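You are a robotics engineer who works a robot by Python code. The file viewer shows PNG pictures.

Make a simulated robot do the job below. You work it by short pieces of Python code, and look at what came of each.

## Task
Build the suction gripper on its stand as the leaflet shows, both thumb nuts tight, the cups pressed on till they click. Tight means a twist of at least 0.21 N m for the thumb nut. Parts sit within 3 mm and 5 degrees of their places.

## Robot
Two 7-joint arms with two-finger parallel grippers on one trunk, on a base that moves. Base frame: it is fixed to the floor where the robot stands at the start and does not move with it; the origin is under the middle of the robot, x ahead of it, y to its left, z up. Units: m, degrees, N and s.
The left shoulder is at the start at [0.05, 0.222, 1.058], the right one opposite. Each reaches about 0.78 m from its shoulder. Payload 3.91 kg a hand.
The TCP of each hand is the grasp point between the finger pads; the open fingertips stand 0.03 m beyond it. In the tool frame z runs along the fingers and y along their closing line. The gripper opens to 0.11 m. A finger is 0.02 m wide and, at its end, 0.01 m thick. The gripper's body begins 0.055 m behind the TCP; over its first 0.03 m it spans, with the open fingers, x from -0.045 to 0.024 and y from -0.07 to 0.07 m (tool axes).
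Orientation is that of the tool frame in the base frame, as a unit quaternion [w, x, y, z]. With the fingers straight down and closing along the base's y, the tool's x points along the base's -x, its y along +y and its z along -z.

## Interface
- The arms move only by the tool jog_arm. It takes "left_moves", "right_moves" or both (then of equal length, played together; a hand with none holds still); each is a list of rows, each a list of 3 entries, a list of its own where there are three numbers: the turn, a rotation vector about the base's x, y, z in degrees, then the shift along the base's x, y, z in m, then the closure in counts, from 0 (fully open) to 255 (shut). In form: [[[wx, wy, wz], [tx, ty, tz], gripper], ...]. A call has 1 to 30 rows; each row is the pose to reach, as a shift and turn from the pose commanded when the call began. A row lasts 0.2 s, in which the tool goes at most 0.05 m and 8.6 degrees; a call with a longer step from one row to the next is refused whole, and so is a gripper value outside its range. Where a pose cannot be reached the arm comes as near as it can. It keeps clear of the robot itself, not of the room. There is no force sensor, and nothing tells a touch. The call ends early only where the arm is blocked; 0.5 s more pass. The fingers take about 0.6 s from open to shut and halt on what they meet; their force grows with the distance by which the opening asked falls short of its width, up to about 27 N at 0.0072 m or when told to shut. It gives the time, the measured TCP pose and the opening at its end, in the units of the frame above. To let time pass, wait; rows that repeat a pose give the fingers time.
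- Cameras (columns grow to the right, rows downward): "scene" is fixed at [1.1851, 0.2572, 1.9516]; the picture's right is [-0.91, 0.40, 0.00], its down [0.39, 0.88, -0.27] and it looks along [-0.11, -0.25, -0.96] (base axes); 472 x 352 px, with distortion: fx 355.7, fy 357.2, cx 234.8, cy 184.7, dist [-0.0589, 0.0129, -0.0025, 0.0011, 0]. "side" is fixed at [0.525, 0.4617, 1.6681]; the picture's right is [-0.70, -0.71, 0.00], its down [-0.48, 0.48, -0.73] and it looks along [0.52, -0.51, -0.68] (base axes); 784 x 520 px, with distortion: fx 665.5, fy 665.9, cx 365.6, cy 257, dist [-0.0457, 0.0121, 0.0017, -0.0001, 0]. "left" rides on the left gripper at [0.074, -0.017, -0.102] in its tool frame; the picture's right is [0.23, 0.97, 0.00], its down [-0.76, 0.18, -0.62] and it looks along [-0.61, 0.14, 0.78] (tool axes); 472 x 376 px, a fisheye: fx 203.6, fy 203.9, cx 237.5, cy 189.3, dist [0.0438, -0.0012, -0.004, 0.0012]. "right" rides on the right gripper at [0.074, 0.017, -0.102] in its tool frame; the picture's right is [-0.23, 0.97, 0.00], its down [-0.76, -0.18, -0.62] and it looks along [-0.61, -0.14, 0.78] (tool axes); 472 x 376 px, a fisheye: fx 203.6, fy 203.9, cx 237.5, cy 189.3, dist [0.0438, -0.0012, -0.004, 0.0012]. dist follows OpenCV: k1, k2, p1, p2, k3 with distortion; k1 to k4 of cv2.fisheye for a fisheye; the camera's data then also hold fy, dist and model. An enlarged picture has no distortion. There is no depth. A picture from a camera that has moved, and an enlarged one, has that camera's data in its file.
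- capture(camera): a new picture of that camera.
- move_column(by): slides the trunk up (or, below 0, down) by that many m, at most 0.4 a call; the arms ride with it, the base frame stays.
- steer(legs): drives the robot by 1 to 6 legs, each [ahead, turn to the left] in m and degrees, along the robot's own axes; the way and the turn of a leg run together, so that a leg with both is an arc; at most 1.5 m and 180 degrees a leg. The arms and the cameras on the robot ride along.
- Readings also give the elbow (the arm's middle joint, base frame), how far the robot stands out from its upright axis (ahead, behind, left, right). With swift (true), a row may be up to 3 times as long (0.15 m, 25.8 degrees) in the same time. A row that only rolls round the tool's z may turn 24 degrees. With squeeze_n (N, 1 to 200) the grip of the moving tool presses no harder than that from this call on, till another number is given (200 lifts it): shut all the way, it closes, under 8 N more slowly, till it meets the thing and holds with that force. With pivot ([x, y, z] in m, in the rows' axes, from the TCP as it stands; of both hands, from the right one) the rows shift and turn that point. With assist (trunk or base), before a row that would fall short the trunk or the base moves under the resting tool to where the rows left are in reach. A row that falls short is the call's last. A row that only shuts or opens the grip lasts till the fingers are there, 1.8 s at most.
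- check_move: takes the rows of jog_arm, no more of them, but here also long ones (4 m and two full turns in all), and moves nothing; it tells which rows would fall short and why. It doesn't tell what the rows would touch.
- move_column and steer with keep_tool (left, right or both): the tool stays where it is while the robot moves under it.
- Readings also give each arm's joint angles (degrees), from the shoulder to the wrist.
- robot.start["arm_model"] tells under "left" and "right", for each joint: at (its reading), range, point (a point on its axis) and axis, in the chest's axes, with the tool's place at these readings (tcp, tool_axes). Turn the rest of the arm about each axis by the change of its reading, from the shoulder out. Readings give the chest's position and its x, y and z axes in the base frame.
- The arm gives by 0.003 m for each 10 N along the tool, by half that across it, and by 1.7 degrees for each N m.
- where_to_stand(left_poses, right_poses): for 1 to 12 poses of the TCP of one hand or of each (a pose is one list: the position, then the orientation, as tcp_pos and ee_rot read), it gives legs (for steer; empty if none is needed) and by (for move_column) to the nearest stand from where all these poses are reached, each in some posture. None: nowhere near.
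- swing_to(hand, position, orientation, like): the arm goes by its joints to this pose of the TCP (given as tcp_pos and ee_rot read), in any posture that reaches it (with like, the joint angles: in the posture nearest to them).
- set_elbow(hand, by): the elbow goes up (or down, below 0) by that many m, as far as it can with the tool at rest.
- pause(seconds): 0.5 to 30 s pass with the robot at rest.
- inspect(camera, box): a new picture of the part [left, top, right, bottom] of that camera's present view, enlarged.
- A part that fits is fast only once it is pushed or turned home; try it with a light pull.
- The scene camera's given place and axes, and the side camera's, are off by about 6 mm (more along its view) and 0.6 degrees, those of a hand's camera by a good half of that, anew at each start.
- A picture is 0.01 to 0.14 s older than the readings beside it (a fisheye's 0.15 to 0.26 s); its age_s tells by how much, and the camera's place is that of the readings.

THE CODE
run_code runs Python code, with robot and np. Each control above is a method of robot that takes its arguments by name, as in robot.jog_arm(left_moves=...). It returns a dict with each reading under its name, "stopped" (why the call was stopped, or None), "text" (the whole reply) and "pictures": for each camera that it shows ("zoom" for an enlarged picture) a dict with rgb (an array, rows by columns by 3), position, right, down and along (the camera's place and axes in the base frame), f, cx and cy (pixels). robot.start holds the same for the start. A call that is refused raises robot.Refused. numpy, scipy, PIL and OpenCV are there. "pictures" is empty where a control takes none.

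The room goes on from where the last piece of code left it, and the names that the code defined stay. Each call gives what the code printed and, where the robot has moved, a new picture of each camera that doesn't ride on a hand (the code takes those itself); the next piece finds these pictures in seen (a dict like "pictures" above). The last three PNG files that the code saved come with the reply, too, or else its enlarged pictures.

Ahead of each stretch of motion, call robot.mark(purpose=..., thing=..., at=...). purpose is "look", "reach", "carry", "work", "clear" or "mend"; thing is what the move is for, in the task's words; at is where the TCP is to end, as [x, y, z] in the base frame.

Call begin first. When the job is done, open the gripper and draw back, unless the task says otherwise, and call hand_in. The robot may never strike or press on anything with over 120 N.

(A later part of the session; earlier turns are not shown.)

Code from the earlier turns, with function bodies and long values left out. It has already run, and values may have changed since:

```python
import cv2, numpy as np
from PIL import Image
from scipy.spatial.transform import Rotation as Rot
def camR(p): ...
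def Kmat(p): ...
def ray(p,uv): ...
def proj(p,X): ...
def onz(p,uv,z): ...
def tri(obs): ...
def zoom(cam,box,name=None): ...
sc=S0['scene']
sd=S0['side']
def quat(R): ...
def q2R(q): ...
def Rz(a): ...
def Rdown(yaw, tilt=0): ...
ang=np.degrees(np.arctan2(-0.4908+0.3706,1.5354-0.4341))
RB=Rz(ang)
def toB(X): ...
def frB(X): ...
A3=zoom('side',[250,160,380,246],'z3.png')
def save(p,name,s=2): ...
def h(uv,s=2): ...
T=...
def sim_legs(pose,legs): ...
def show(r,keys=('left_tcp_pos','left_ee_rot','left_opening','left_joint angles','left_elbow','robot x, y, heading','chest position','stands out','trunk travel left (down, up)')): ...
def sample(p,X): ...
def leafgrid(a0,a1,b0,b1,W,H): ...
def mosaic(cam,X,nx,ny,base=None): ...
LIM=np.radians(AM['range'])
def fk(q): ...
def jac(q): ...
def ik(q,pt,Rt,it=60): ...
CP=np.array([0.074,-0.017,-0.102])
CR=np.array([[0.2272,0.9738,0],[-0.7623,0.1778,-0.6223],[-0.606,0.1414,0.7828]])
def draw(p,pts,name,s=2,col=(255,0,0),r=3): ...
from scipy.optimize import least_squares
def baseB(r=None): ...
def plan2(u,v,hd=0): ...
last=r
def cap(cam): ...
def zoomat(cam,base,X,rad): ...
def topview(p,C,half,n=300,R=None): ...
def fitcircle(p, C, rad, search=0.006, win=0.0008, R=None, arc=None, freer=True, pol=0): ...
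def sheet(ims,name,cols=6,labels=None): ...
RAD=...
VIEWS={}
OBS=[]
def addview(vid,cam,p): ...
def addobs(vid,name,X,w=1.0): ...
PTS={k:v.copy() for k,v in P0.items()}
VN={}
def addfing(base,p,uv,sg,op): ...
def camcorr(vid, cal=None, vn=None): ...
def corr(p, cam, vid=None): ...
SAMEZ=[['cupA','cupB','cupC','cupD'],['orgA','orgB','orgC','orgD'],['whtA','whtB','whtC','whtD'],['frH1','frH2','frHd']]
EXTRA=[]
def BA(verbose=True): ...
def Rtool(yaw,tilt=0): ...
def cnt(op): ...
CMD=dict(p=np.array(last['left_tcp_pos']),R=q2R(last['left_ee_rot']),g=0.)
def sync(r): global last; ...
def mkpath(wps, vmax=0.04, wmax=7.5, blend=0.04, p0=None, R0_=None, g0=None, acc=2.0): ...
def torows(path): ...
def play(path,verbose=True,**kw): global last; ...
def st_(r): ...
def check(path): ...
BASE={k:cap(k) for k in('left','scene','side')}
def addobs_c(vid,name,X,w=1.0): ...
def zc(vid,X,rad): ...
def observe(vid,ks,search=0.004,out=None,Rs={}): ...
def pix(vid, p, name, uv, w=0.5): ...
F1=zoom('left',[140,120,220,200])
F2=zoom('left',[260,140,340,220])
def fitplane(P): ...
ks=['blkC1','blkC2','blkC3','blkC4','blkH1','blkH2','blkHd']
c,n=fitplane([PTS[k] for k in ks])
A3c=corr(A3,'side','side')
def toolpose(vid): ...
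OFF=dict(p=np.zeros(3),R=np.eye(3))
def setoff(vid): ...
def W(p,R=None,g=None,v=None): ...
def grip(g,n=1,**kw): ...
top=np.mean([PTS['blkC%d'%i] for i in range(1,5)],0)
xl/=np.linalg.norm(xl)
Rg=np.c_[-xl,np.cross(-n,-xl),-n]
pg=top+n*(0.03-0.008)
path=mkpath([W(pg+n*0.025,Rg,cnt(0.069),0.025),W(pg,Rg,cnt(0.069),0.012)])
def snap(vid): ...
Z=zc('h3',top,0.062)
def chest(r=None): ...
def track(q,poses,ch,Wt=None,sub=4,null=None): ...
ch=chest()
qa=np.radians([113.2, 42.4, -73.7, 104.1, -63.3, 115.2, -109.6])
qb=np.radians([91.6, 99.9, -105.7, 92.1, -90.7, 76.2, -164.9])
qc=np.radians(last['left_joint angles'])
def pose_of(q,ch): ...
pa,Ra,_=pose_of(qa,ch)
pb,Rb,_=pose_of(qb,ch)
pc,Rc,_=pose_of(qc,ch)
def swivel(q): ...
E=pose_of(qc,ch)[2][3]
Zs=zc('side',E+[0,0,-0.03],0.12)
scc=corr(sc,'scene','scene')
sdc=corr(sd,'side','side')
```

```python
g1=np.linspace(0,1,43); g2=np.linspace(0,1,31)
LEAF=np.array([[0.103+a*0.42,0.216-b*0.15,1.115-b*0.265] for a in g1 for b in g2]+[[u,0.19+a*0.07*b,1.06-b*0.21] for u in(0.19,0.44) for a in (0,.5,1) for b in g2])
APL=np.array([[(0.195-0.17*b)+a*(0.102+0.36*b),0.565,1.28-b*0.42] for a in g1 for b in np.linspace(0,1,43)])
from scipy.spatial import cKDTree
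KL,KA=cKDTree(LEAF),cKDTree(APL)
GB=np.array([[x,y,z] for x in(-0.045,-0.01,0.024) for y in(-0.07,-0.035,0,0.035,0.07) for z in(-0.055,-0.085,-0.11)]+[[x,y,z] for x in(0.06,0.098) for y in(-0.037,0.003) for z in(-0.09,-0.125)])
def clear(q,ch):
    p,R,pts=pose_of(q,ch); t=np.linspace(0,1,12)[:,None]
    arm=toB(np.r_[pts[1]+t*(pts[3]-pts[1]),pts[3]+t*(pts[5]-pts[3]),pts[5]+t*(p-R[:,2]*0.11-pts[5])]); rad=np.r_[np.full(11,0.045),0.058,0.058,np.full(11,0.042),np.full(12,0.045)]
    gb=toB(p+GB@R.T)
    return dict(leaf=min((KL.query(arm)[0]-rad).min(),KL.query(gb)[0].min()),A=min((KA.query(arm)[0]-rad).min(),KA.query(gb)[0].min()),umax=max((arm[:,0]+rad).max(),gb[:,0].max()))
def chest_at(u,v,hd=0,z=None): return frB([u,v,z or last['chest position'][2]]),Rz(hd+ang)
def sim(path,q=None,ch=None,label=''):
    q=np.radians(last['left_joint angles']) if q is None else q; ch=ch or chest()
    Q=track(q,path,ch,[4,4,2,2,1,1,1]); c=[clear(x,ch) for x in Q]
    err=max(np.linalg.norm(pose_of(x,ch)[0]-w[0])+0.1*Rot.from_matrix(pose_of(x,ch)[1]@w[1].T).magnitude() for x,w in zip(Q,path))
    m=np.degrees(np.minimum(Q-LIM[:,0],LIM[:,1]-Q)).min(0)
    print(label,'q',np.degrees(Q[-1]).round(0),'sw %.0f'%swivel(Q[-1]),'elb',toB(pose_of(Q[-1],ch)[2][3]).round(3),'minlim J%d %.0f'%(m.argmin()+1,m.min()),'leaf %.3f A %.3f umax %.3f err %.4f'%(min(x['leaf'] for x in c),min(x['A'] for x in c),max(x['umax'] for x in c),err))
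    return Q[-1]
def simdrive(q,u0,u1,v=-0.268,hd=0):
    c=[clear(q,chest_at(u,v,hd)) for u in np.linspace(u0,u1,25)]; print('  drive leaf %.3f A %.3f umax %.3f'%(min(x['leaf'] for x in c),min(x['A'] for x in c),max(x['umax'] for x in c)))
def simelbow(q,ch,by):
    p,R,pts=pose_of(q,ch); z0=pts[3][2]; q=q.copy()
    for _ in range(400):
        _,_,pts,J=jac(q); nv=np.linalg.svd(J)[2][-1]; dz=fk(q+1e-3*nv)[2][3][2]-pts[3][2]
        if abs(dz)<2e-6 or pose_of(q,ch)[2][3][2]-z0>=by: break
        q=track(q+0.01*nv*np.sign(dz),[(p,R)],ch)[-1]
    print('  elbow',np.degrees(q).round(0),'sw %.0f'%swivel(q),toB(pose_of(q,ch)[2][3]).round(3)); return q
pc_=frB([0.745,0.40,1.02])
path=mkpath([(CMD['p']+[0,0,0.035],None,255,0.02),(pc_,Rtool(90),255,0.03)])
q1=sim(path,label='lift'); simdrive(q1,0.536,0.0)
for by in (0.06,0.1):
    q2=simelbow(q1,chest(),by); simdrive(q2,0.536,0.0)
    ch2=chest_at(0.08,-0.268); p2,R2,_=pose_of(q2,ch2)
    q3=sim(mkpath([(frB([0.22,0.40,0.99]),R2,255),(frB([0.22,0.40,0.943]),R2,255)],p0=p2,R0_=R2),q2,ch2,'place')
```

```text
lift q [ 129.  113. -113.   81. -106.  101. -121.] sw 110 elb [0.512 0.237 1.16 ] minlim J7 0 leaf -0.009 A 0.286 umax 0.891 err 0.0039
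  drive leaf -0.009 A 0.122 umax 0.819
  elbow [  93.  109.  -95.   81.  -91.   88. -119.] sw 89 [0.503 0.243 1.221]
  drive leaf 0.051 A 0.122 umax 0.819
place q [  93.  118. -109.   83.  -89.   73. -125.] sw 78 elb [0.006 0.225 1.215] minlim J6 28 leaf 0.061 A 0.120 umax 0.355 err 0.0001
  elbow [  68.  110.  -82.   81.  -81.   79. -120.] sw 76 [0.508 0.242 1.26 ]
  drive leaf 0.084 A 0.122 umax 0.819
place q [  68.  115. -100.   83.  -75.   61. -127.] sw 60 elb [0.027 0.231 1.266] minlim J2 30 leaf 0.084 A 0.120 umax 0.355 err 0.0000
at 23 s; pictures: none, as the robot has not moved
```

```python
for yaw1,tgt in ((23,[0.825,0.315,1.02]),(45,[0.825,0.315,1.02]),(60,[0.83,0.33,1.03]),(90,[0.83,0.33,1.04])):
    print(yaw1)
    path=mkpath([(CMD['p']+[0,0,0.04],None,255,0.02),(frB(tgt),Rtool(yaw1),255,0.03)])
    q1=sim(path,label=' lift')
    q2=simelbow(q1,chest(),0.14); p2,R2,_=pose_of(q2,chest())
    q3=sim(mkpath([(pc_,Rtool(90),255)],p0=p2,R0_=R2),q2,label=' turn')
```

```text
23
 lift q [ 130.  105. -123.   93.  -99.   96. -167.] sw 101 elb [0.546 0.248 1.181] minlim J7 0 leaf 0.014 A 0.308 umax 0.894 err 0.0039
  elbow [  17.  111.  -43.   93.  -69.   66. -170.] sw 59 [0.57  0.238 1.321]
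 turn q [  17.  117.  -60.   80.  -52.   59. -129.] sw 43 elb [0.557 0.228 1.346] minlim J7 4 leaf 0.151 A 0.286 umax 0.893 err 0.0001
45
 lift q [ 131.  105. -124.   93.  -99.   97. -145.] sw 101 elb [0.546 0.248 1.18 ] minlim J7 0 leaf 0.012 A 0.308 umax 0.906 err 0.0040
  elbow [  17.  111.  -43.   93.  -69.   66. -148.] sw 59 [0.57  0.239 1.321]
 turn q [  18.  117.  -60.   80.  -53.   60. -128.] sw 44 elb [0.555 0.229 1.344] minlim J7 25 leaf 0.151 A 0.286 umax 0.904 err 0.0001
60
 lift q [ 131.  102. -123.   88.  -98.   97. -132.] sw 101 elb [0.555 0.25  1.188] minlim J7 0 leaf 0.015 A 0.308 umax 0.913 err 0.0038
  elbow [  11.  112.  -38.   88.  -65.   66. -137.] sw 56 [0.58  0.236 1.329]
 turn q [  14.  118.  -59.   80.  -50.   58. -130.] sw 40 elb [0.562 0.226 1.351] minlim J2 29 leaf 0.159 A 0.286 umax 0.909 err 0.0001
90
 lift q [ 132.  102. -122.   88.  -98.   99. -102.] sw 102 elb [0.556 0.25  1.189] minlim J7 0 leaf 0.013 A 0.308 umax 0.908 err 0.0038
  elbow [  13.  112.  -38.   88.  -66.   68. -106.] sw 58 [0.576 0.236 1.33 ]
 turn q [  17.  117.  -60.   80.  -52.   60. -129.] sw 43 elb [0.556 0.228 1.345] minlim J2 30 leaf 0.160 A 0.286 umax 0.893 err 0.0001
at 23 s; pictures: none, as the robot has not moved
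```

```python
path=mkpath([(CMD['p']+[0,0,0.04],None,255,0.02),(frB([0.83,0.35,1.035]),OFF['R']@Rtool(90),255,0.03)])
q1=sim(path,label=' lift')
robot.mark(purpose='carry',thing='black block',at=frB([0.22,0.40,0.943]).round(3).tolist())
r=play(path)
r=robot.set_elbow(hand='left',by=0.13); last=r; st_(r); print(r['text'].split('\n')[-1])
p=snap('h4'); save(p,'l.png')
```

```text
lift q [ 132.  101. -123.   83.  -98.   97. -106.] sw 101 elb [0.56  0.251 1.192] minlim J7 0 leaf 0.015 A 0.308 umax 0.908 err 0.0038
t 25.8 tcpB [0.8301 0.3505 1.0344] err mm [ 0.1  0.5 -0.6] deg [-0.34 -0.05 -0.17] open 0.0575
   q [115.1, 99.3, -110.9, 82.6, -94.2, 93.2, -106.2] elbowB [0.558 0.254 1.207] base [ 0.536 -0.268  0.229] chestz 1.2278
t 29.2 tcpB [0.8303 0.3507 1.0347] err mm [ 0.3  0.7 -0.3] deg [-0.34 -0.05 -0.33] open 0.0575
   q [6.6, 112.3, -36.1, 82.6, -61.6, 66.4, -112.2] elbowB [0.587 0.235 1.331] base [ 0.536 -0.268  0.229] chestz 1.2258
chest axes: [[0.9944, -0.1053, 0.0], [0.1053, 0.9944, -0.0003], [0.0, 0.0003, 1.0]]
at 29 s; pictures: scene, side, l.png
```

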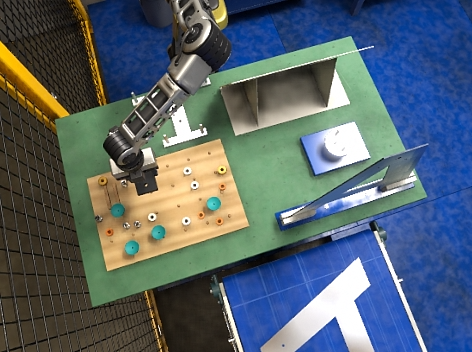

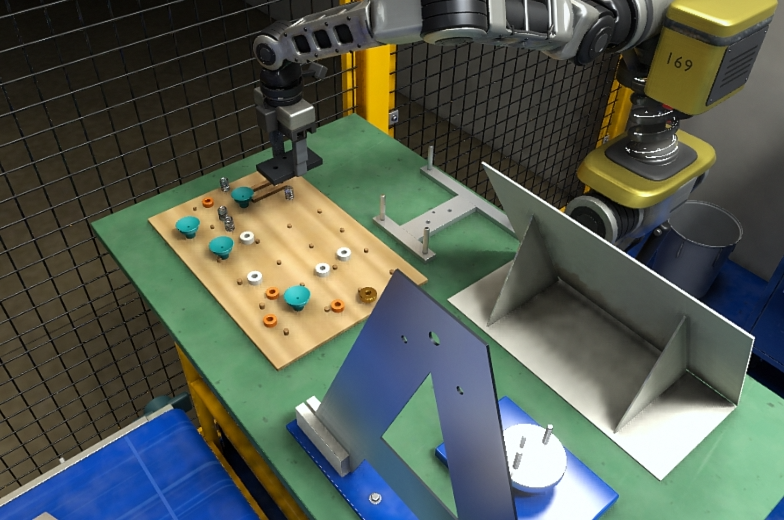

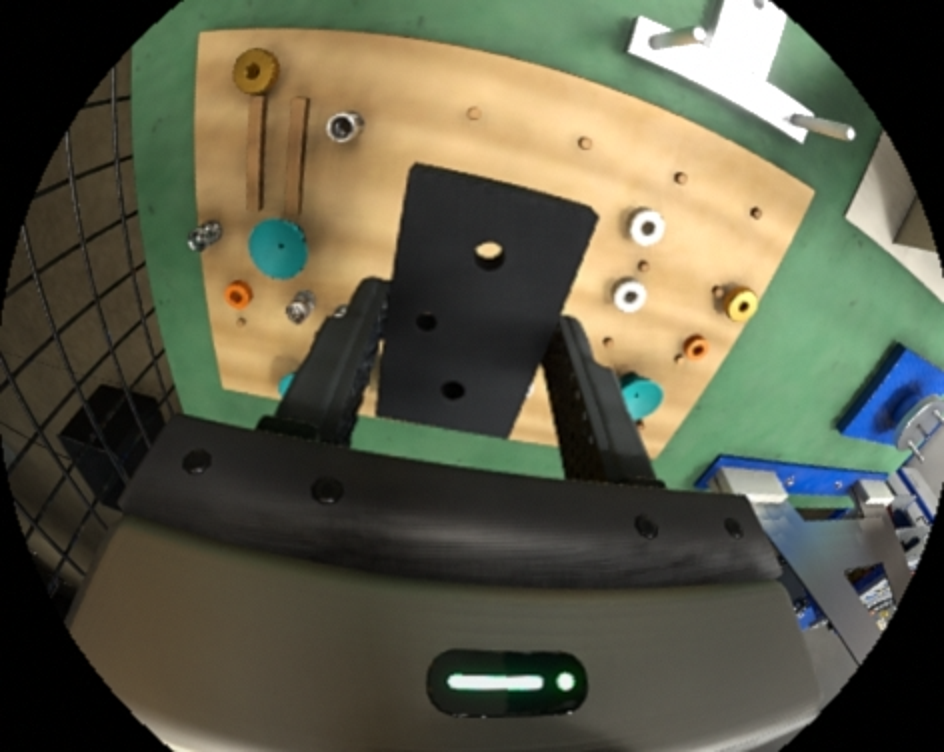

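```python
RAD.update(nut=0.0046,spr=0.0085)
observe('h4',['whtC','whtD','orgD','orgA','cupA','nutA','nutB'],out='z1.png')
# block in hand
pt3,Rt3=toolpose('h3'); pt4,Rt4=toolpose('h4')
for k in ['blkH1','blkH2','blkHd','blkC1','blkC2','blkC3','blkC4']:
    PTS['L'+k]=pt4+Rt4@(Rt3.T@(PTS[k]-pt3)); RAD['L'+k]=RAD.get(k,0)
observe('h4',['LblkH1','LblkH2','LblkHd'],search=0.003,out='z2.png')
ims=[]
for vid in('side','scene','h4'):
    Z=zc(vid,(PTS['LblkH1']+PTS['LblkH2'])/2,0.062); draw(Z,[PTS[k] for k in PTS if k[:4]=='Lblk'],'t.png',1,r=2)
    im=np.array(Image.open('t.png')); ims.append(cv2.resize(im,(int(im.shape[1]*472/im.shape[0]),472)))
    globals()['Z'+vid]=Z
Image.fromarray(np.hstack(ims)).save('z3.png'); print([i.shape for i in ims])
```

```text
[(472, 710, 3), (472, 634, 3), (472, 472, 3)]
at 29 s; pictures: z2.png, t.png, z3.png
```

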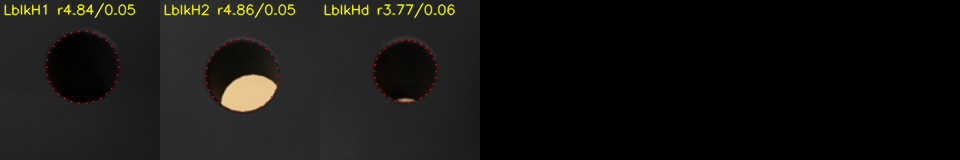

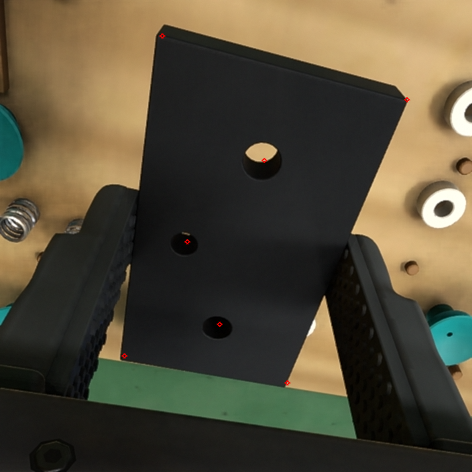

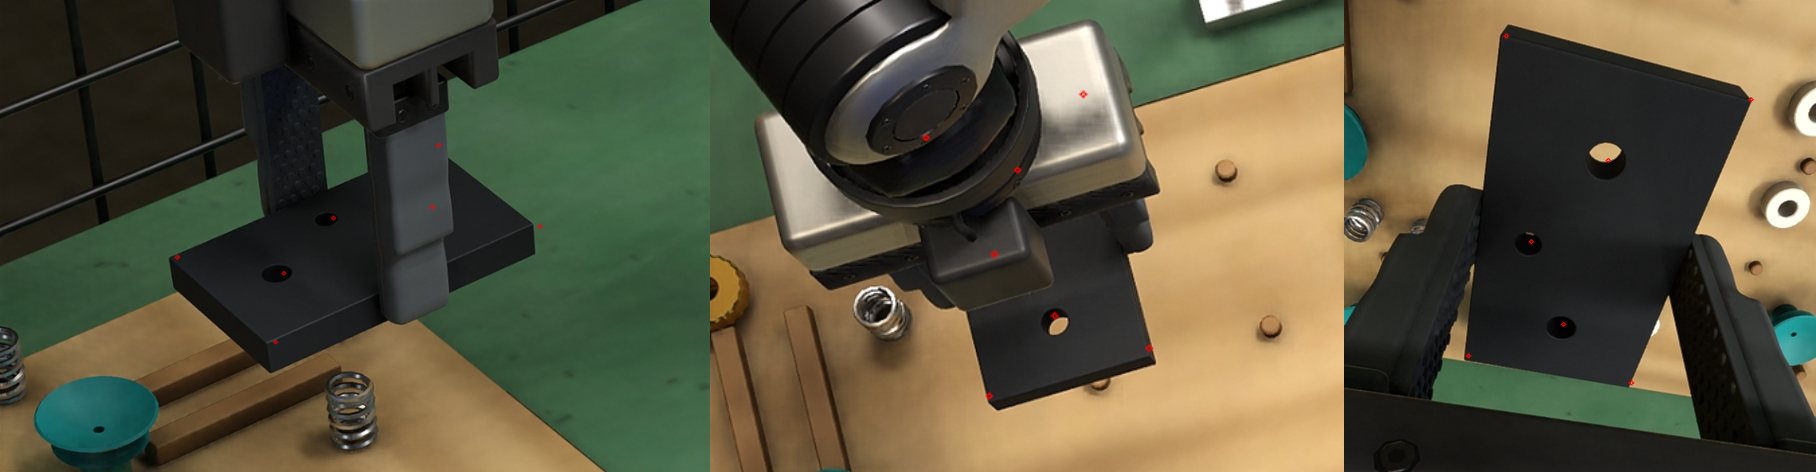

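```python
observe('side',['LblkH1','LblkHd'],search=0.004); observe('scene',['LblkH1'],search=0.004)
s_=521/472
for k,uv in dict(LblkC1=(171,256),LblkC4=(268,343),LblkC3=(533,224.5)).items(): pix('side',Zside,k,h(uv,1/s_),0.4)
for k,uv in dict(LblkC1=(122,356),LblkC2=(159,36),LblkC3=(404,99),LblkC4=(285,383.5)).items(): pix('h4',Zh4,k,uv,0.5)
for a_,b_ in [('H1','H2'),('H1','Hd'),('H2','Hd'),('C1','C2'),('C2','C3'),('C1','C3'),('C2','C4'),('C2','H2')]:
    EXTRA.append(lambda P,a_=a_,b_=b_:(np.linalg.norm(P('Lblk'+a_)-P('Lblk'+b_))-np.linalg.norm(P('blk'+a_)-P('blk'+b_)))/0.0003)
EXTRA.append(lambda P:(np.array([P(k) for k in ['LblkH1','LblkH2','LblkHd']])-np.array([P('LblkC%d'%i) for i in range(1,5)]).mean(0))[:,2]/0.0004)
BA()
pt4,Rt4=toolpose('h4')
for k in PTS:
    if k[:4]=='Lblk': print(k,((PTS[k]-pt4)@Rt4*1e3).round(1))
for k in ['whtD','orgD','cupD','frH1','stud1','stud2','dowel','stud1b','stud2b','frP3','nutA','nutB']: print(k,toB(PTS[k]))
```

```text
scene [  2.3  -2.7 -15.5] [-0.09  0.28 -0.06] +- [1.7 1.7 1.6] [0.08 0.08 0.09]
side [ 0.3  1.4 -0.5] [ 0.02 -0.22  0.14] +- [1.8 1.4 1.8] [0.05 0.08 0.07]
left [ 1.1 -1.9  5.2] [-0.14  0.13  0.31] +- [0.2 0.4 0.9] [0.07 0.07 0.07]
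fingers {'zt': 0.02978, 'w': 0.00964, 'b': 0.00108} [0.18 0.22 0.09 0.14 0.01 0.18 0.17]
h1 13 med 0.17 max 0.41 cupB [ 0.2  0.1 -0.1 -0.2 -0.4  0.4]
h2 13 med 0.06 max 0.24 cupD [-0.3 -1.1  0.7  0.2  0.9 -1.8]
h4 14 med 0.05 max 0.28 cupA [ 0.2  0.9 -0.7  0.6 -0.5  0.8]
scene 38 med 0.20 max 1.21 frP3b 
side 42 med 0.13 max 0.74 frP3b 
LblkH1 [-28.9  -0.2  23.7]
LblkH2 [27.1  0.3 23.5]
LblkHd [ -0.7 -15.1  23.6]
LblkC1 [-49.4 -29.   24.7]
LblkC2 [ 49.5 -28.   21.6]
LblkC3 [49.  28.8 23.6]
LblkC4 [-50.1  28.4  24.6]
whtD [0.7121 0.3289 0.8683]
orgD [0.6185 0.4121 0.8662]
cupD [0.6608 0.4618 0.886 ]
frH1 [0.6878 0.0921 0.8599]
stud1 [0.2223 0.3706 0.9455]
stud2 [0.2222 0.4268 0.9451]
dowel [0.2373 0.3984 0.9314]
stud1b [0.2213 0.3715 0.9093]
stud2b [0.2209 0.428  0.9099]
frP3 [0.7477 0.2105 0.9174]
nutA [0.9828 0.2786 0.8715]
nutB [0.6035 0.3599 0.8719]
at 29 s; pictures: 204_zoom.png, 205_zoom.png, 206_zoom.png
```

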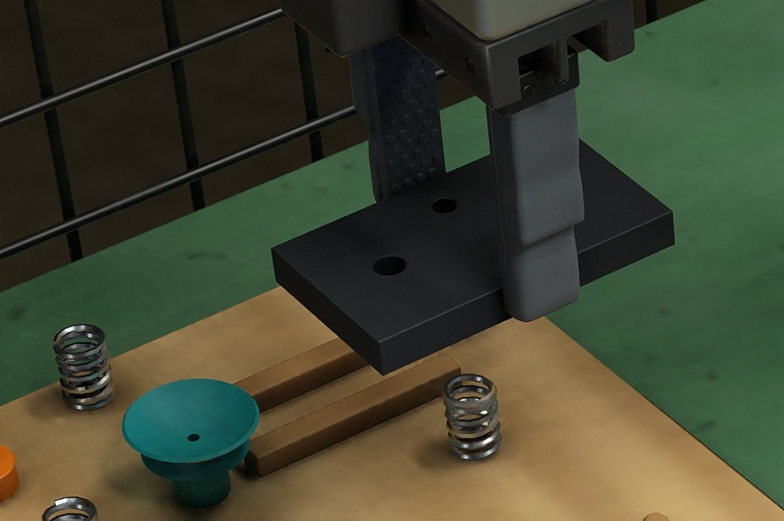

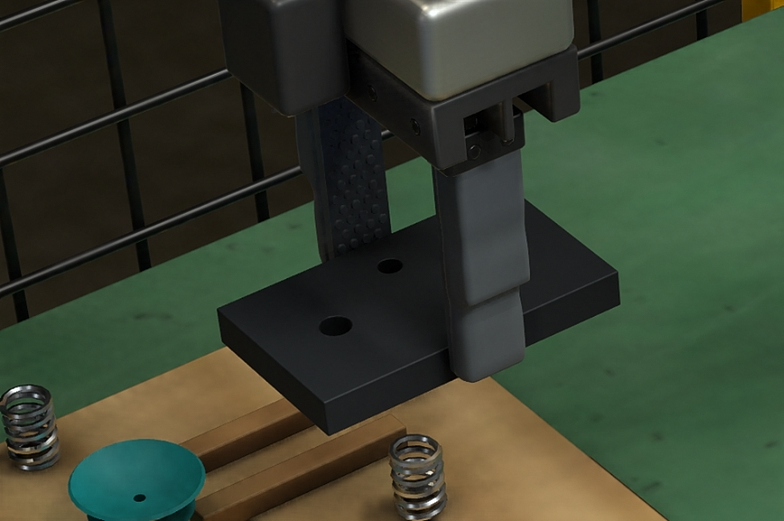

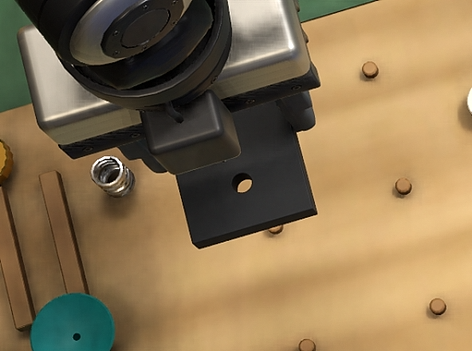

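```python
def tiny(): Image.fromarray(np.zeros((8,8,3),np.uint8)).save('t.png')
VB=-0.268
def drive(u,v=None,dry=False):
    global last
    v=VB if v is None else v
    s=baseB(); D=u-s[0]
    A=np.array([D*np.pi/360/0.005,1/1.0]); b=-np.array([(s[1]+D*np.sin(np.radians(s[2]))-v)/0.005,s[2]/1.0]); a=float(A@b/(A@A))
    if abs(a)<0.4: a=0.
    q=np.radians(last['left_joint angles']); pth=sim_legs(s,[[D,a]]); c=[clear(q,chest_at(*x)) for x in pth[::2]]
    cl=min(x['leaf'] for x in c),min(x['A'] for x in c),max(x['umax'] for x in c)
    print('drive %.3f turn %.1f clear'%(D,a),np.round(cl,3))
    if dry: return
    assert cl[0]>0.015 and cl[1]>0.02 and cl[2]<1.105
    r=robot.steer(legs=[[round(float(D),4),round(a,2)]]); last=r
    extra=[l for l in r['text'].split('\n') if l.split(':')[0] not in r]
    if r['stopped'] or extra: print('!!',r['stopped'],extra)
    p,R=sync(r); CMD.update(p=p,R=R); OFF.update(p=np.zeros(3),R=np.eye(3)); st_(r)
    return r
r=drive(0.02)
p=snap('h5')
Z5=zc('h5',(PTS['stud1']+PTS['stud2'])/2-[0,0,0.02],0.06); save(Z5,'z1.png')
save(p,'l.png',1.5)
```

```text
drive -0.516 turn 0.0 clear [0.036 0.171 0.888]
!! stopped in leg 1: the robot was blocked; the commanded pose is now the measured one []
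t 36.2 tcpB [0.3937 0.3482 1.0345] err mm [ 0.3 -1.  -0.1] deg [-0.02 -0.07  0.03] open 0.0575
   q [6.7, 112.3, -36.1, 82.6, -61.7, 66.5, -112.1] elbowB [0.151 0.231 1.329] base [ 0.096 -0.269  0.129] chestz 1.2261
at 36 s; pictures: scene, side, z1.png, l.png
```

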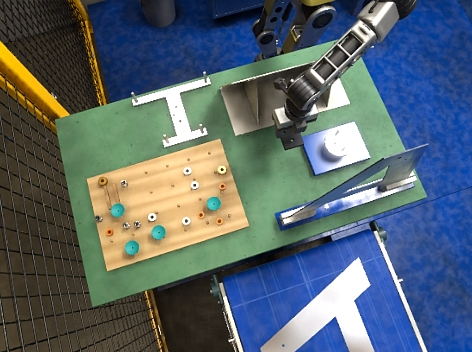

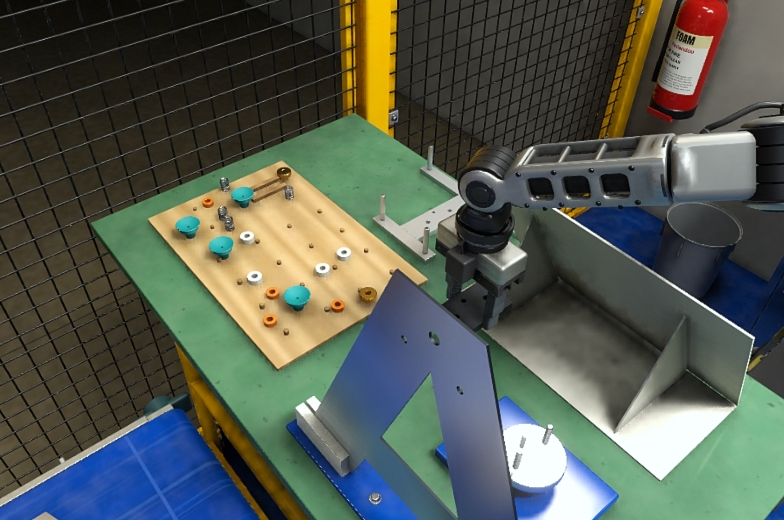

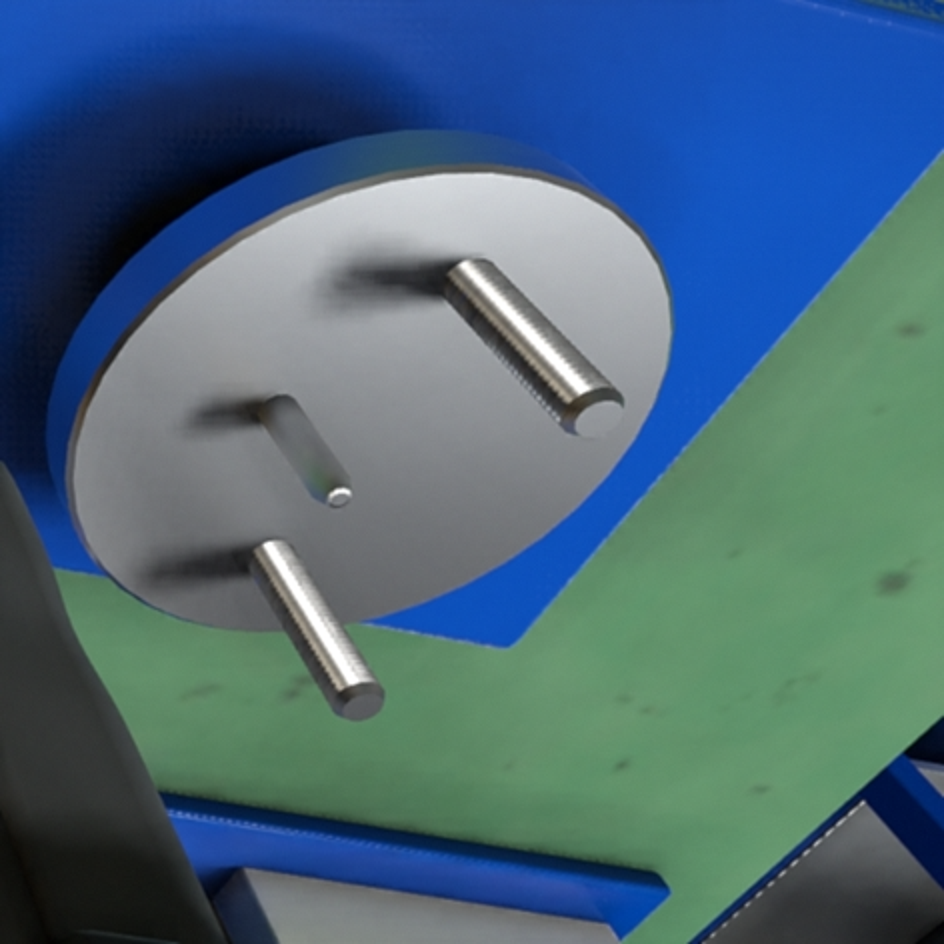

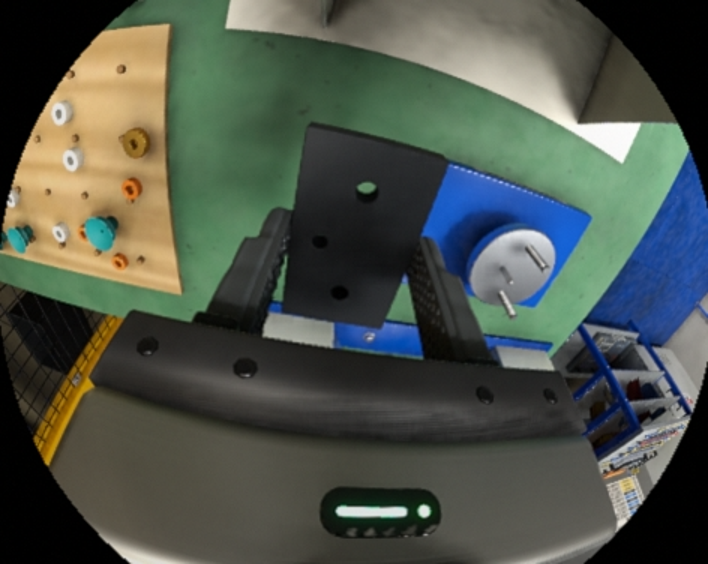

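```python
pr=cap('right'); save(pr,'z1.png',1.6)
a=zoom('right',[170,0,330,110]); save(a,'z2.png',1.6)
b=zoom('scene',[230,0,400,127]); save(b,'z3.png',2)
```

```text
at 36 s; pictures: z1.png, z2.png, z3.png
```

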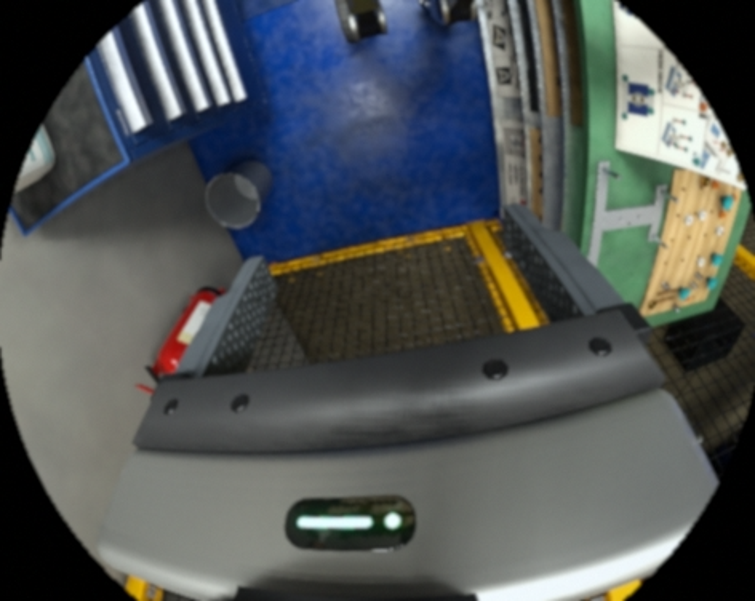

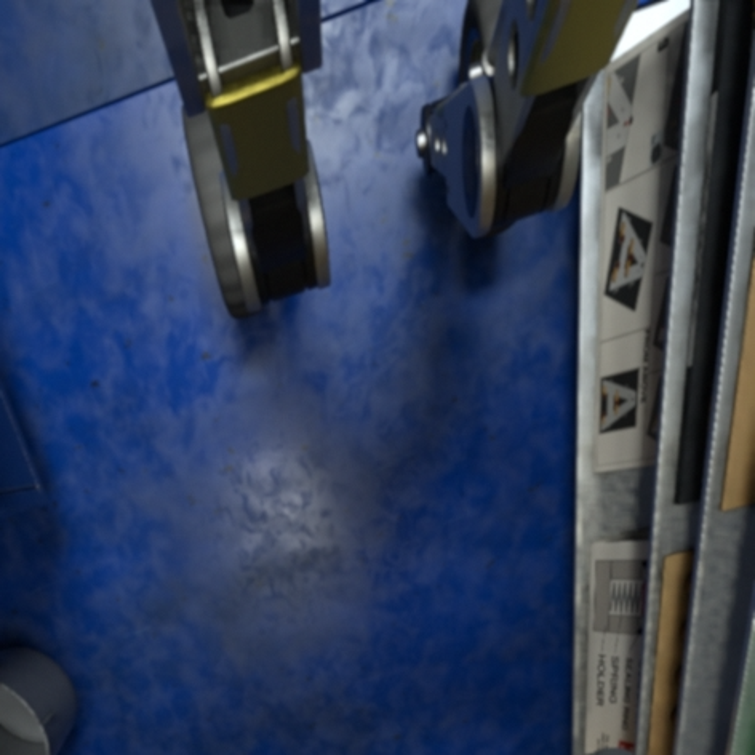

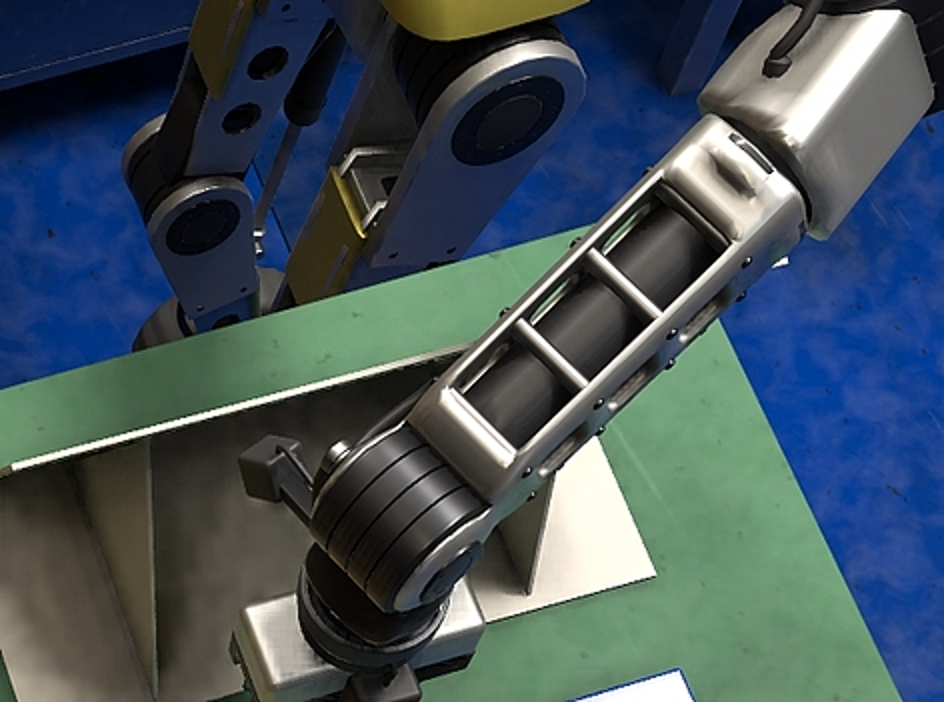

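```python
print(last['stands out'])
observe('h5',['whtD','orgD','nutB','whtC'])
for k,uv in dict(stud1=(599,418),stud2=(361,706),dowel=(339,497)).items(): pix('h5',Z5,k,h(uv),1)
BA(False)
RAD.update(stud1=0.003,stud2=0.003,dowel=0.0014)
ims=[];lab=[]
for vid in('h5','side','scene'):
    for k in('stud1','stud2','dowel'):
        z=zc(vid,PTS[k],0.012); C,r_,e,vis=fitcircle(z,PTS[k],RAD[k],search=0.001,win=0.0004); ims.append(cv2.resize(vis,(160,160))); lab.append('%s r%.2f'%(k,r_*1e3)); 
        globals().setdefault('TMP',{})[vid,k]=C
sheet(ims,'z1.png',9,lab)
for k in('stud1','stud2','dowel'): print(k,toB(PTS[k]),[((TMP[v,k]-PTS[k])@RB*1e3).round(1)[:2] for v in('h5','side','scene')])
```

```text
[0.357, 0.293, 0.663, 0.441]
stud1 [0.2231 0.3708 0.9472] [array([0.1, 0. ]), array([-0.1,  0. ]), array([-0.3, -0.1])]
stud2 [0.2231 0.427  0.9469] [array([-0.4,  0.2]), array([-0.1, -0.4]), array([-0.5, -0.3])]
dowel [0.238  0.3989 0.9337] [array([ 0.1, -0.1]), array([-0.3, -0.1]), array([-0.2, -0.1])]
at 36 s; pictures: z1.png
```

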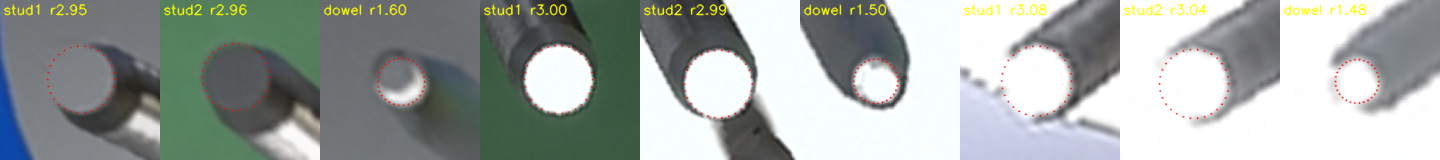

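```python
for (vid,k),C in TMP.items(): addobs_c(vid,k,C,1 if k!='dowel' else 0.6)
OBS[:]=[o for o in OBS if o[1] not in('stud1b','stud2b','frP3b')]
SAMEZ.append(['stud1','stud2']); BA()
pt4,Rt4=toolpose('h4'); LOC={k:(PTS['Lblk'+k]-pt4)@Rt4 for k in('H1','H2','Hd')}
def placepose(loc,tgt,R):
    # turn about the vertical and shift so that local points come over the targets; z left to the caller
    A=np.array(loc)@R.T; B=np.array(tgt); a=A[:,:2]-A[:,:2].mean(0); b=B[:,:2]-B[:,:2].mean(0)
    th=np.degrees(np.arctan2((a[:,0]*b[:,1]-a[:,1]*b[:,0]).sum(),(a*b).sum())); R=Rz(th)@R; A=np.array(loc)@R.T
    p=B.mean(0)-A.mean(0); print('place turn %.2f res mm'%th,(((A+p-B)@RB)[:,:2]*1e3).round(2).tolist()); return p,R
pp,Rp=placepose([LOC['H2'],LOC['H1'],LOC['Hd']],[PTS['stud1'],PTS['stud2'],PTS['dowel']],Rtool(90))
pp[2]=PTS['stud1'][2]+0.035+0.006; print(toB(pp))
setoff('h5')
path=mkpath([W(pp+[0,0,0.025],Rp,255,0.03),W(pp,Rp,255,0.012)])
sim(path); r=play(path)
p=snap('h6')
def multi(vids,X,rad,pts=None,name='z1.png',H=472,r=2):
    ims=[];Zs={}
    for vid in vids:
        Z=zc(vid,X,rad); Zs[vid]=Z; s=H/Z['rgb'].shape[0]; im=cv2.resize(Z['rgb'],None,fx=s,fy=s,interpolation=cv2.INTER_CUBIC)
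        if pts is not None:
            for u in np.atleast_2d(proj(Z,pts)): cv2.circle(im,(int(((u[0]+.5)*s-.5)*16),int(((u[1]+.5)*s-.5)*16)),int(r*16),(255,0,0),1,cv2.LINE_AA,4)
        w=im.shape[1]; ims.append(im[:H,max(0,(w-H)//2):max(0,(w-H)//2)+H])
    Image.fromarray(np.hstack(ims)).save(name); return Zs
sp=[PTS[k] for k in('stud1','stud2','dowel')]; zt=pp[2]-0.0236
Zs=multi(['h6','side','scene'],np.mean(sp[:2],0)+[0,0,0.005],0.058,[np.r_[x[:2],zt] for x in sp]+sp)
```

```text
scene [  0.3  -2.4 -14.6] [-0.06  0.35 -0.04] +- [1.5 1.6 1.3] [0.08 0.07 0.06]
side [-0.5 -0.3  0.8] [-0.02 -0.19  0.14] +- [1.3 1.3 1.3] [0.05 0.06 0.05]
left [ 1.  -1.9  5.4] [-0.14  0.19  0.32] +- [0.2 0.4 0.9] [0.06 0.06 0.05]
fingers {'zt': 0.02976, 'w': 0.00963, 'b': 0.00101} [0.16 0.23 0.09 0.15 0.01 0.17 0.17]
h1 13 med 0.22 max 0.37 cupB [ 0.2  0.4 -0.2 -0.3 -0.3 -0.1]
h2 13 med 0.07 max 0.22 cupD [-0.2 -1.2  1.1  0.4  0.8 -2.3]
h4 14 med 0.09 max 0.26 cupA [ 0.4  0.8 -0.3  0.8 -0.8  0.6]
h5 7 med 0.06 max 0.19 orgD [-0.4  0.1 -0.8 -0.2  0.4  1.3]
scene 35 med 0.20 max 1.07 blkC3 
side 39 med 0.12 max 0.60 sprA 
place turn 0.61 res mm [[-0.11, 0.05], [-0.1, -0.08], [0.21, 0.03]]
[0.223  0.3981 0.9882]
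off mm [ 0.8 -1.   0.7] [-0.   -0.09 -0.04]
 q [  19.  123.  -79.   87.  -40.   47. -143.] sw 28 elb [0.103 0.213 1.366] minlim J2 22 leaf 0.038 A 0.122 umax 0.457 err 0.0001
t 38.8 tcpB [0.2229 0.396  0.9879] err mm [-0.8 -1.1 -1.1] deg [-0.08  0.17 -0.09] open 0.0575
   q [29.3, 122.1, -81.7, 87.0, -50.0, 50.6, -137.1] elbowB [0.078 0.216 1.35 ] base [ 0.096 -0.269  0.129] chestz 1.2261
at 39 s; pictures: scene, side, z1.png
```

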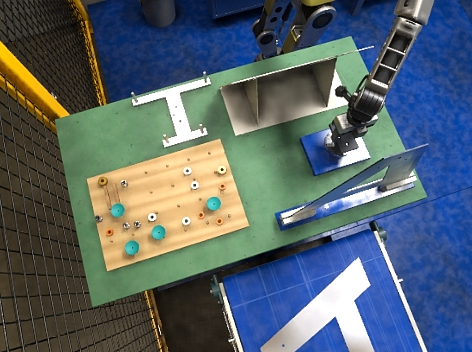

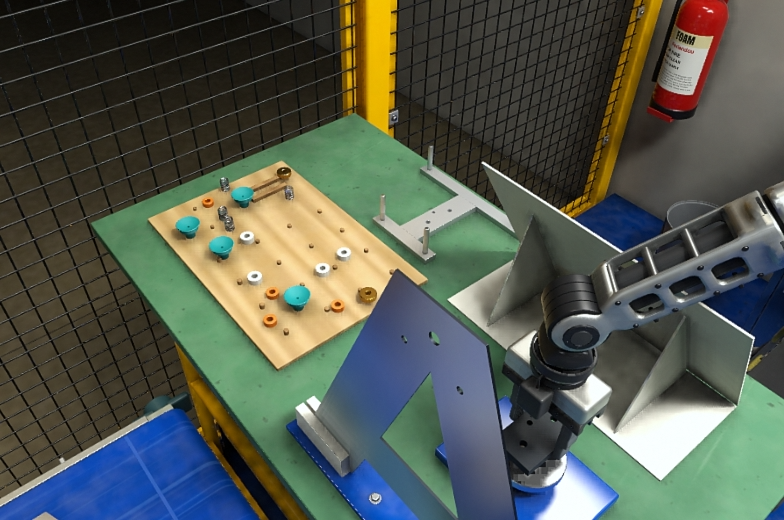

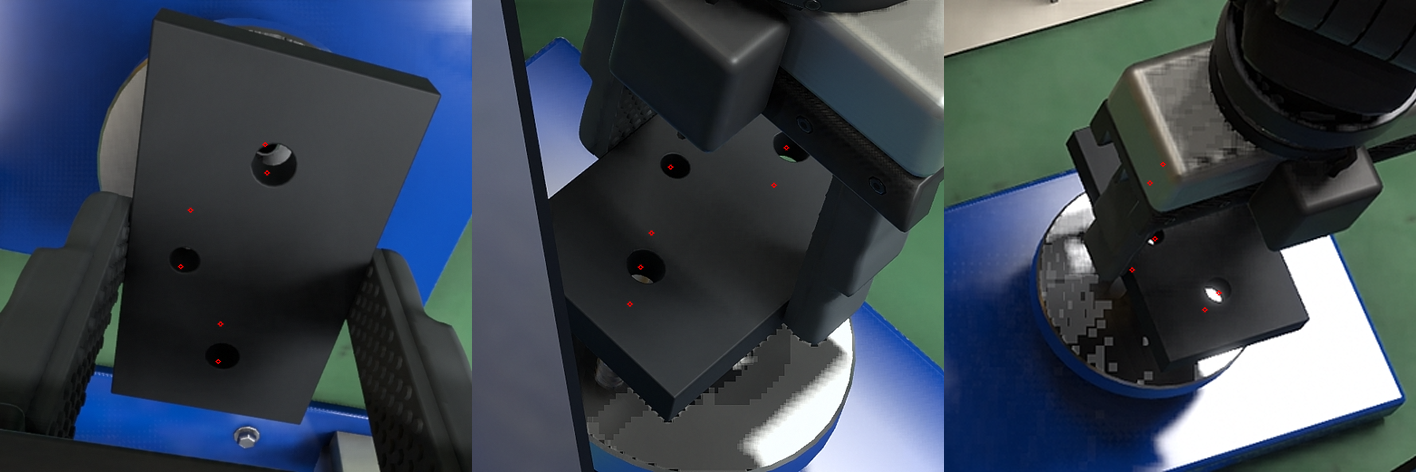

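```python
pt6,Rt6=toolpose('h6')
for k in LOC: PTS['Mblk'+k]=pt6+Rt6@LOC[k]; RAD['Mblk'+k]=RAD['blk'+k]
observe('h6',['MblkH1','MblkH2','MblkHd'],search=0.002); observe('side',['MblkH1','MblkHd'],search=0.003,out='z1.png'); observe('scene',['MblkH1'],search=0.003,out='z2.png')
def localcon(vid,name,loc,s=0.0003):
    pass
EXTRA.append(lambda P:np.array([P('Mblk'+k)[2]-P('MblkH1')[2] for k in('H2','Hd')])/0.0003)
EXTRA.append(lambda P:np.array([np.linalg.norm(P('MblkH1')-P('MblkH2'))-0.056])/0.0002)
observe('h6',['orgD','nutB','whtD'],out='z3.png')
BA(False); print(VN['h6']*1e3)
pt6,Rt6=toolpose('h6'); print(toB(pt6))
for k,s_ in(('H2','stud1'),('H1','stud2'),('Hd','dowel')): print(k,((PTS['Mblk'+k]-PTS[s_])@RB*1e3).round(2),((PTS['Mblk'+k]-pt6)@Rt6*1e3).round(1),(LOC[k]*1e3).round(1))
```

```text
[ 0.247  -0.7535  0.6076 -1.472  -0.6116 -3.9057]
[0.2228 0.3953 0.9887]
H2 [-1.09 -2.41 15.9 ] [26.2  0.7 25.9] [27.2  0.3 23.3]
H1 [-0.45 -1.95 16.28] [-30.3   0.   25.3] [-28.8  -0.2  23.5]
Hd [-0.17 -2.11 29.63] [ -2.  -15.1  25.6] [ -0.6 -15.1  23.4]
at 39 s; pictures: z1.png, z2.png, z3.png
```

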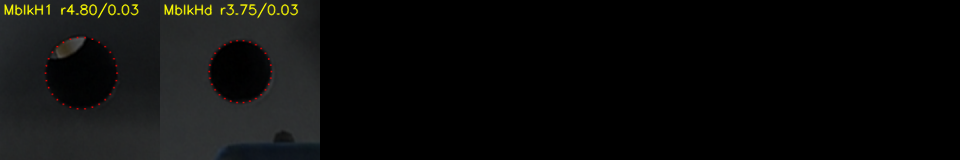

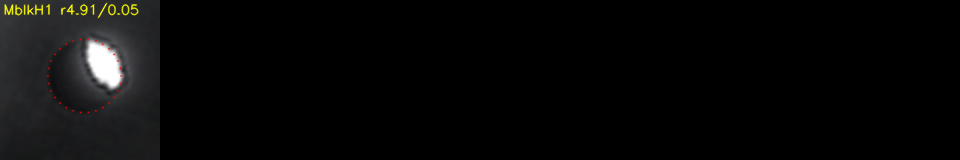

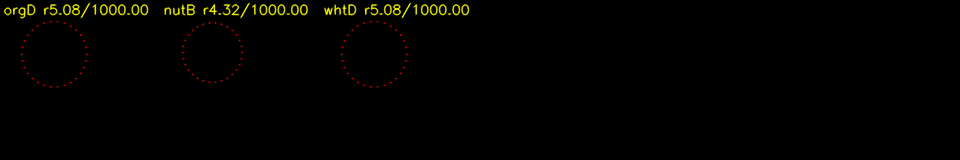

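```python
OBS[:]=[o for o in OBS if not(o[0]=='h6' and o[1] in('orgD','nutB','whtD'))]
_cc=camcorr; CUR={}
def camcorr(vid,cal=None,vn=None):
    o=_cc(vid,cal,vn); CUR[vid]=o; return o
def incam(vid,X):
    pos,D=CUR[vid]; return (D@VIEWS[vid]['R'].T).T@(X-pos)
EXTRA.append(lambda P:np.concatenate([incam('h6',P('Mblk'+k))-incam('h4',P('Lblk'+k)) for k in('H1','H2','Hd')])/0.00015)
def observe(vid,ks,search=0.004,out=None,Rs={},win=0.0008):
    ims=[];lab=[]
    for k in ks:
        rad=RAD.get(k,RAD.get(k[:3]))
        try:
            z=zc(vid,PTS[k],rad+0.012); C,r_,e,vis=fitcircle(z,PTS[k],rad,search=search,R=Rs.get(k),win=win)
        except Exception as ex: print('skip',vid,k,str(ex)[:60]); continue
        if e<0.0002 and abs(r_/rad-1)<0.09: addobs_c(vid,k,C,0.4 if k[:3]=='cup' else 1)
        else: print('reject',vid,k,r_,e)
        ims.append(vis); lab.append('%s r%.2f/%.2f'%(k,r_*1e3,e*1e3))
    if out and ims: sheet([cv2.resize(i,(160,160),interpolation=cv2.INTER_AREA) for i in ims],out,min(6,len(ims)),lab)
BA()
pt6,Rt6=toolpose('h6'); print(toB(pt6))
for k,s_ in(('H2','stud1'),('H1','stud2'),('Hd','dowel')): print(k,((PTS['Mblk'+k]-PTS[s_])@RB*1e3).round(2),((PTS['Mblk'+k]-pt6)@Rt6*1e3).round(1))
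print(np.degrees(Rot.from_matrix(Rt6@Rtool(90).T).as_rotvec()@RB))
```

```text
scene [  0.2  -2.4 -15. ] [-0.06  0.36 -0.07] +- [1.4 1.6 1. ] [0.08 0.07 0.04]
side [-0.  -0.6  0.5] [-0.03 -0.21  0.11] +- [1.1 1.2 1. ] [0.05 0.05 0.04]
left [ 0.9 -1.9  5.4] [-0.15  0.21  0.31] +- [0.2 0.4 0.9] [0.06 0.05 0.04]
fingers {'zt': 0.02976, 'w': 0.00963, 'b': 0.00101} [0.17 0.22 0.09 0.14 0.02 0.18 0.16]
h1 13 med 0.22 max 0.38 cupB [ 0.2  0.3 -0.2 -0.3 -0.3 -0.2]
h2 13 med 0.06 max 0.20 cupD [-0.2 -1.2  1.2  0.4  0.9 -2.2]
h4 14 med 0.09 max 0.30 cupA [ 0.4  0.7 -0.2  0.9 -0.8  0.7]
h5 7 med 0.06 max 0.19 orgD [-0.5 -0.1 -0.6 -0.3  0.5  1.4]
h6 3 med 0.01 max 0.01 MblkHd [ 0.1  0.2 -0.4  0.  -0.1 -0.1]
scene 36 med 0.20 max 1.06 blkC3 
side 41 med 0.11 max 0.59 sprA 
[0.2222 0.3963 0.9879]
H2 [-0.83 -1.53 16.94] [27.1  0.3 23.5]
H1 [-0.55 -1.65 16.82] [-28.9  -0.2  23.6]
Hd [-0.39 -1.57 30.48] [ -0.7 -15.1  23.6]
[-0.0607  0.1272  0.3697]
at 39 s; pictures: none, as the robot has not moved
```

```python
def rel(d,dyaw=0,g=None,v=None):
    w=[CMD['p']+RB@np.array(d,float),Rz(dyaw)@CMD['R'],g]; return tuple(w+([v] if v else []))
path=mkpath([rel([0.0006,0.0016,-0.002],0.28,255,0.002),rel([0.0006,0.0016,-0.014],0.28,255,0.005)],acc=1.5)
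r=play(path)
p=snap('h7')
pt7,Rt7=toolpose('h7'); 
Zs=multi(['h7','side'],pt7+Rt7@np.array([0,0,0.024]),0.055,[pt7+Rt7@l for l in LOC.values()])
print(toB(pt7))
```

```text
t 40.1 tcpB [0.2235 0.3969 0.9739] err mm [-0.9 -1.8 -1.1] deg [-0.1   0.33 -0.04] open 0.0575
   q [29.2, 120.1, -82.7, 85.9, -50.1, 49.3, -136.7] elbowB [0.082 0.221 1.342] base [ 0.096 -0.269  0.129] chestz 1.2261
[0.2246 0.3985 0.9727]
at 40 s; pictures: scene, side, z1.png
```

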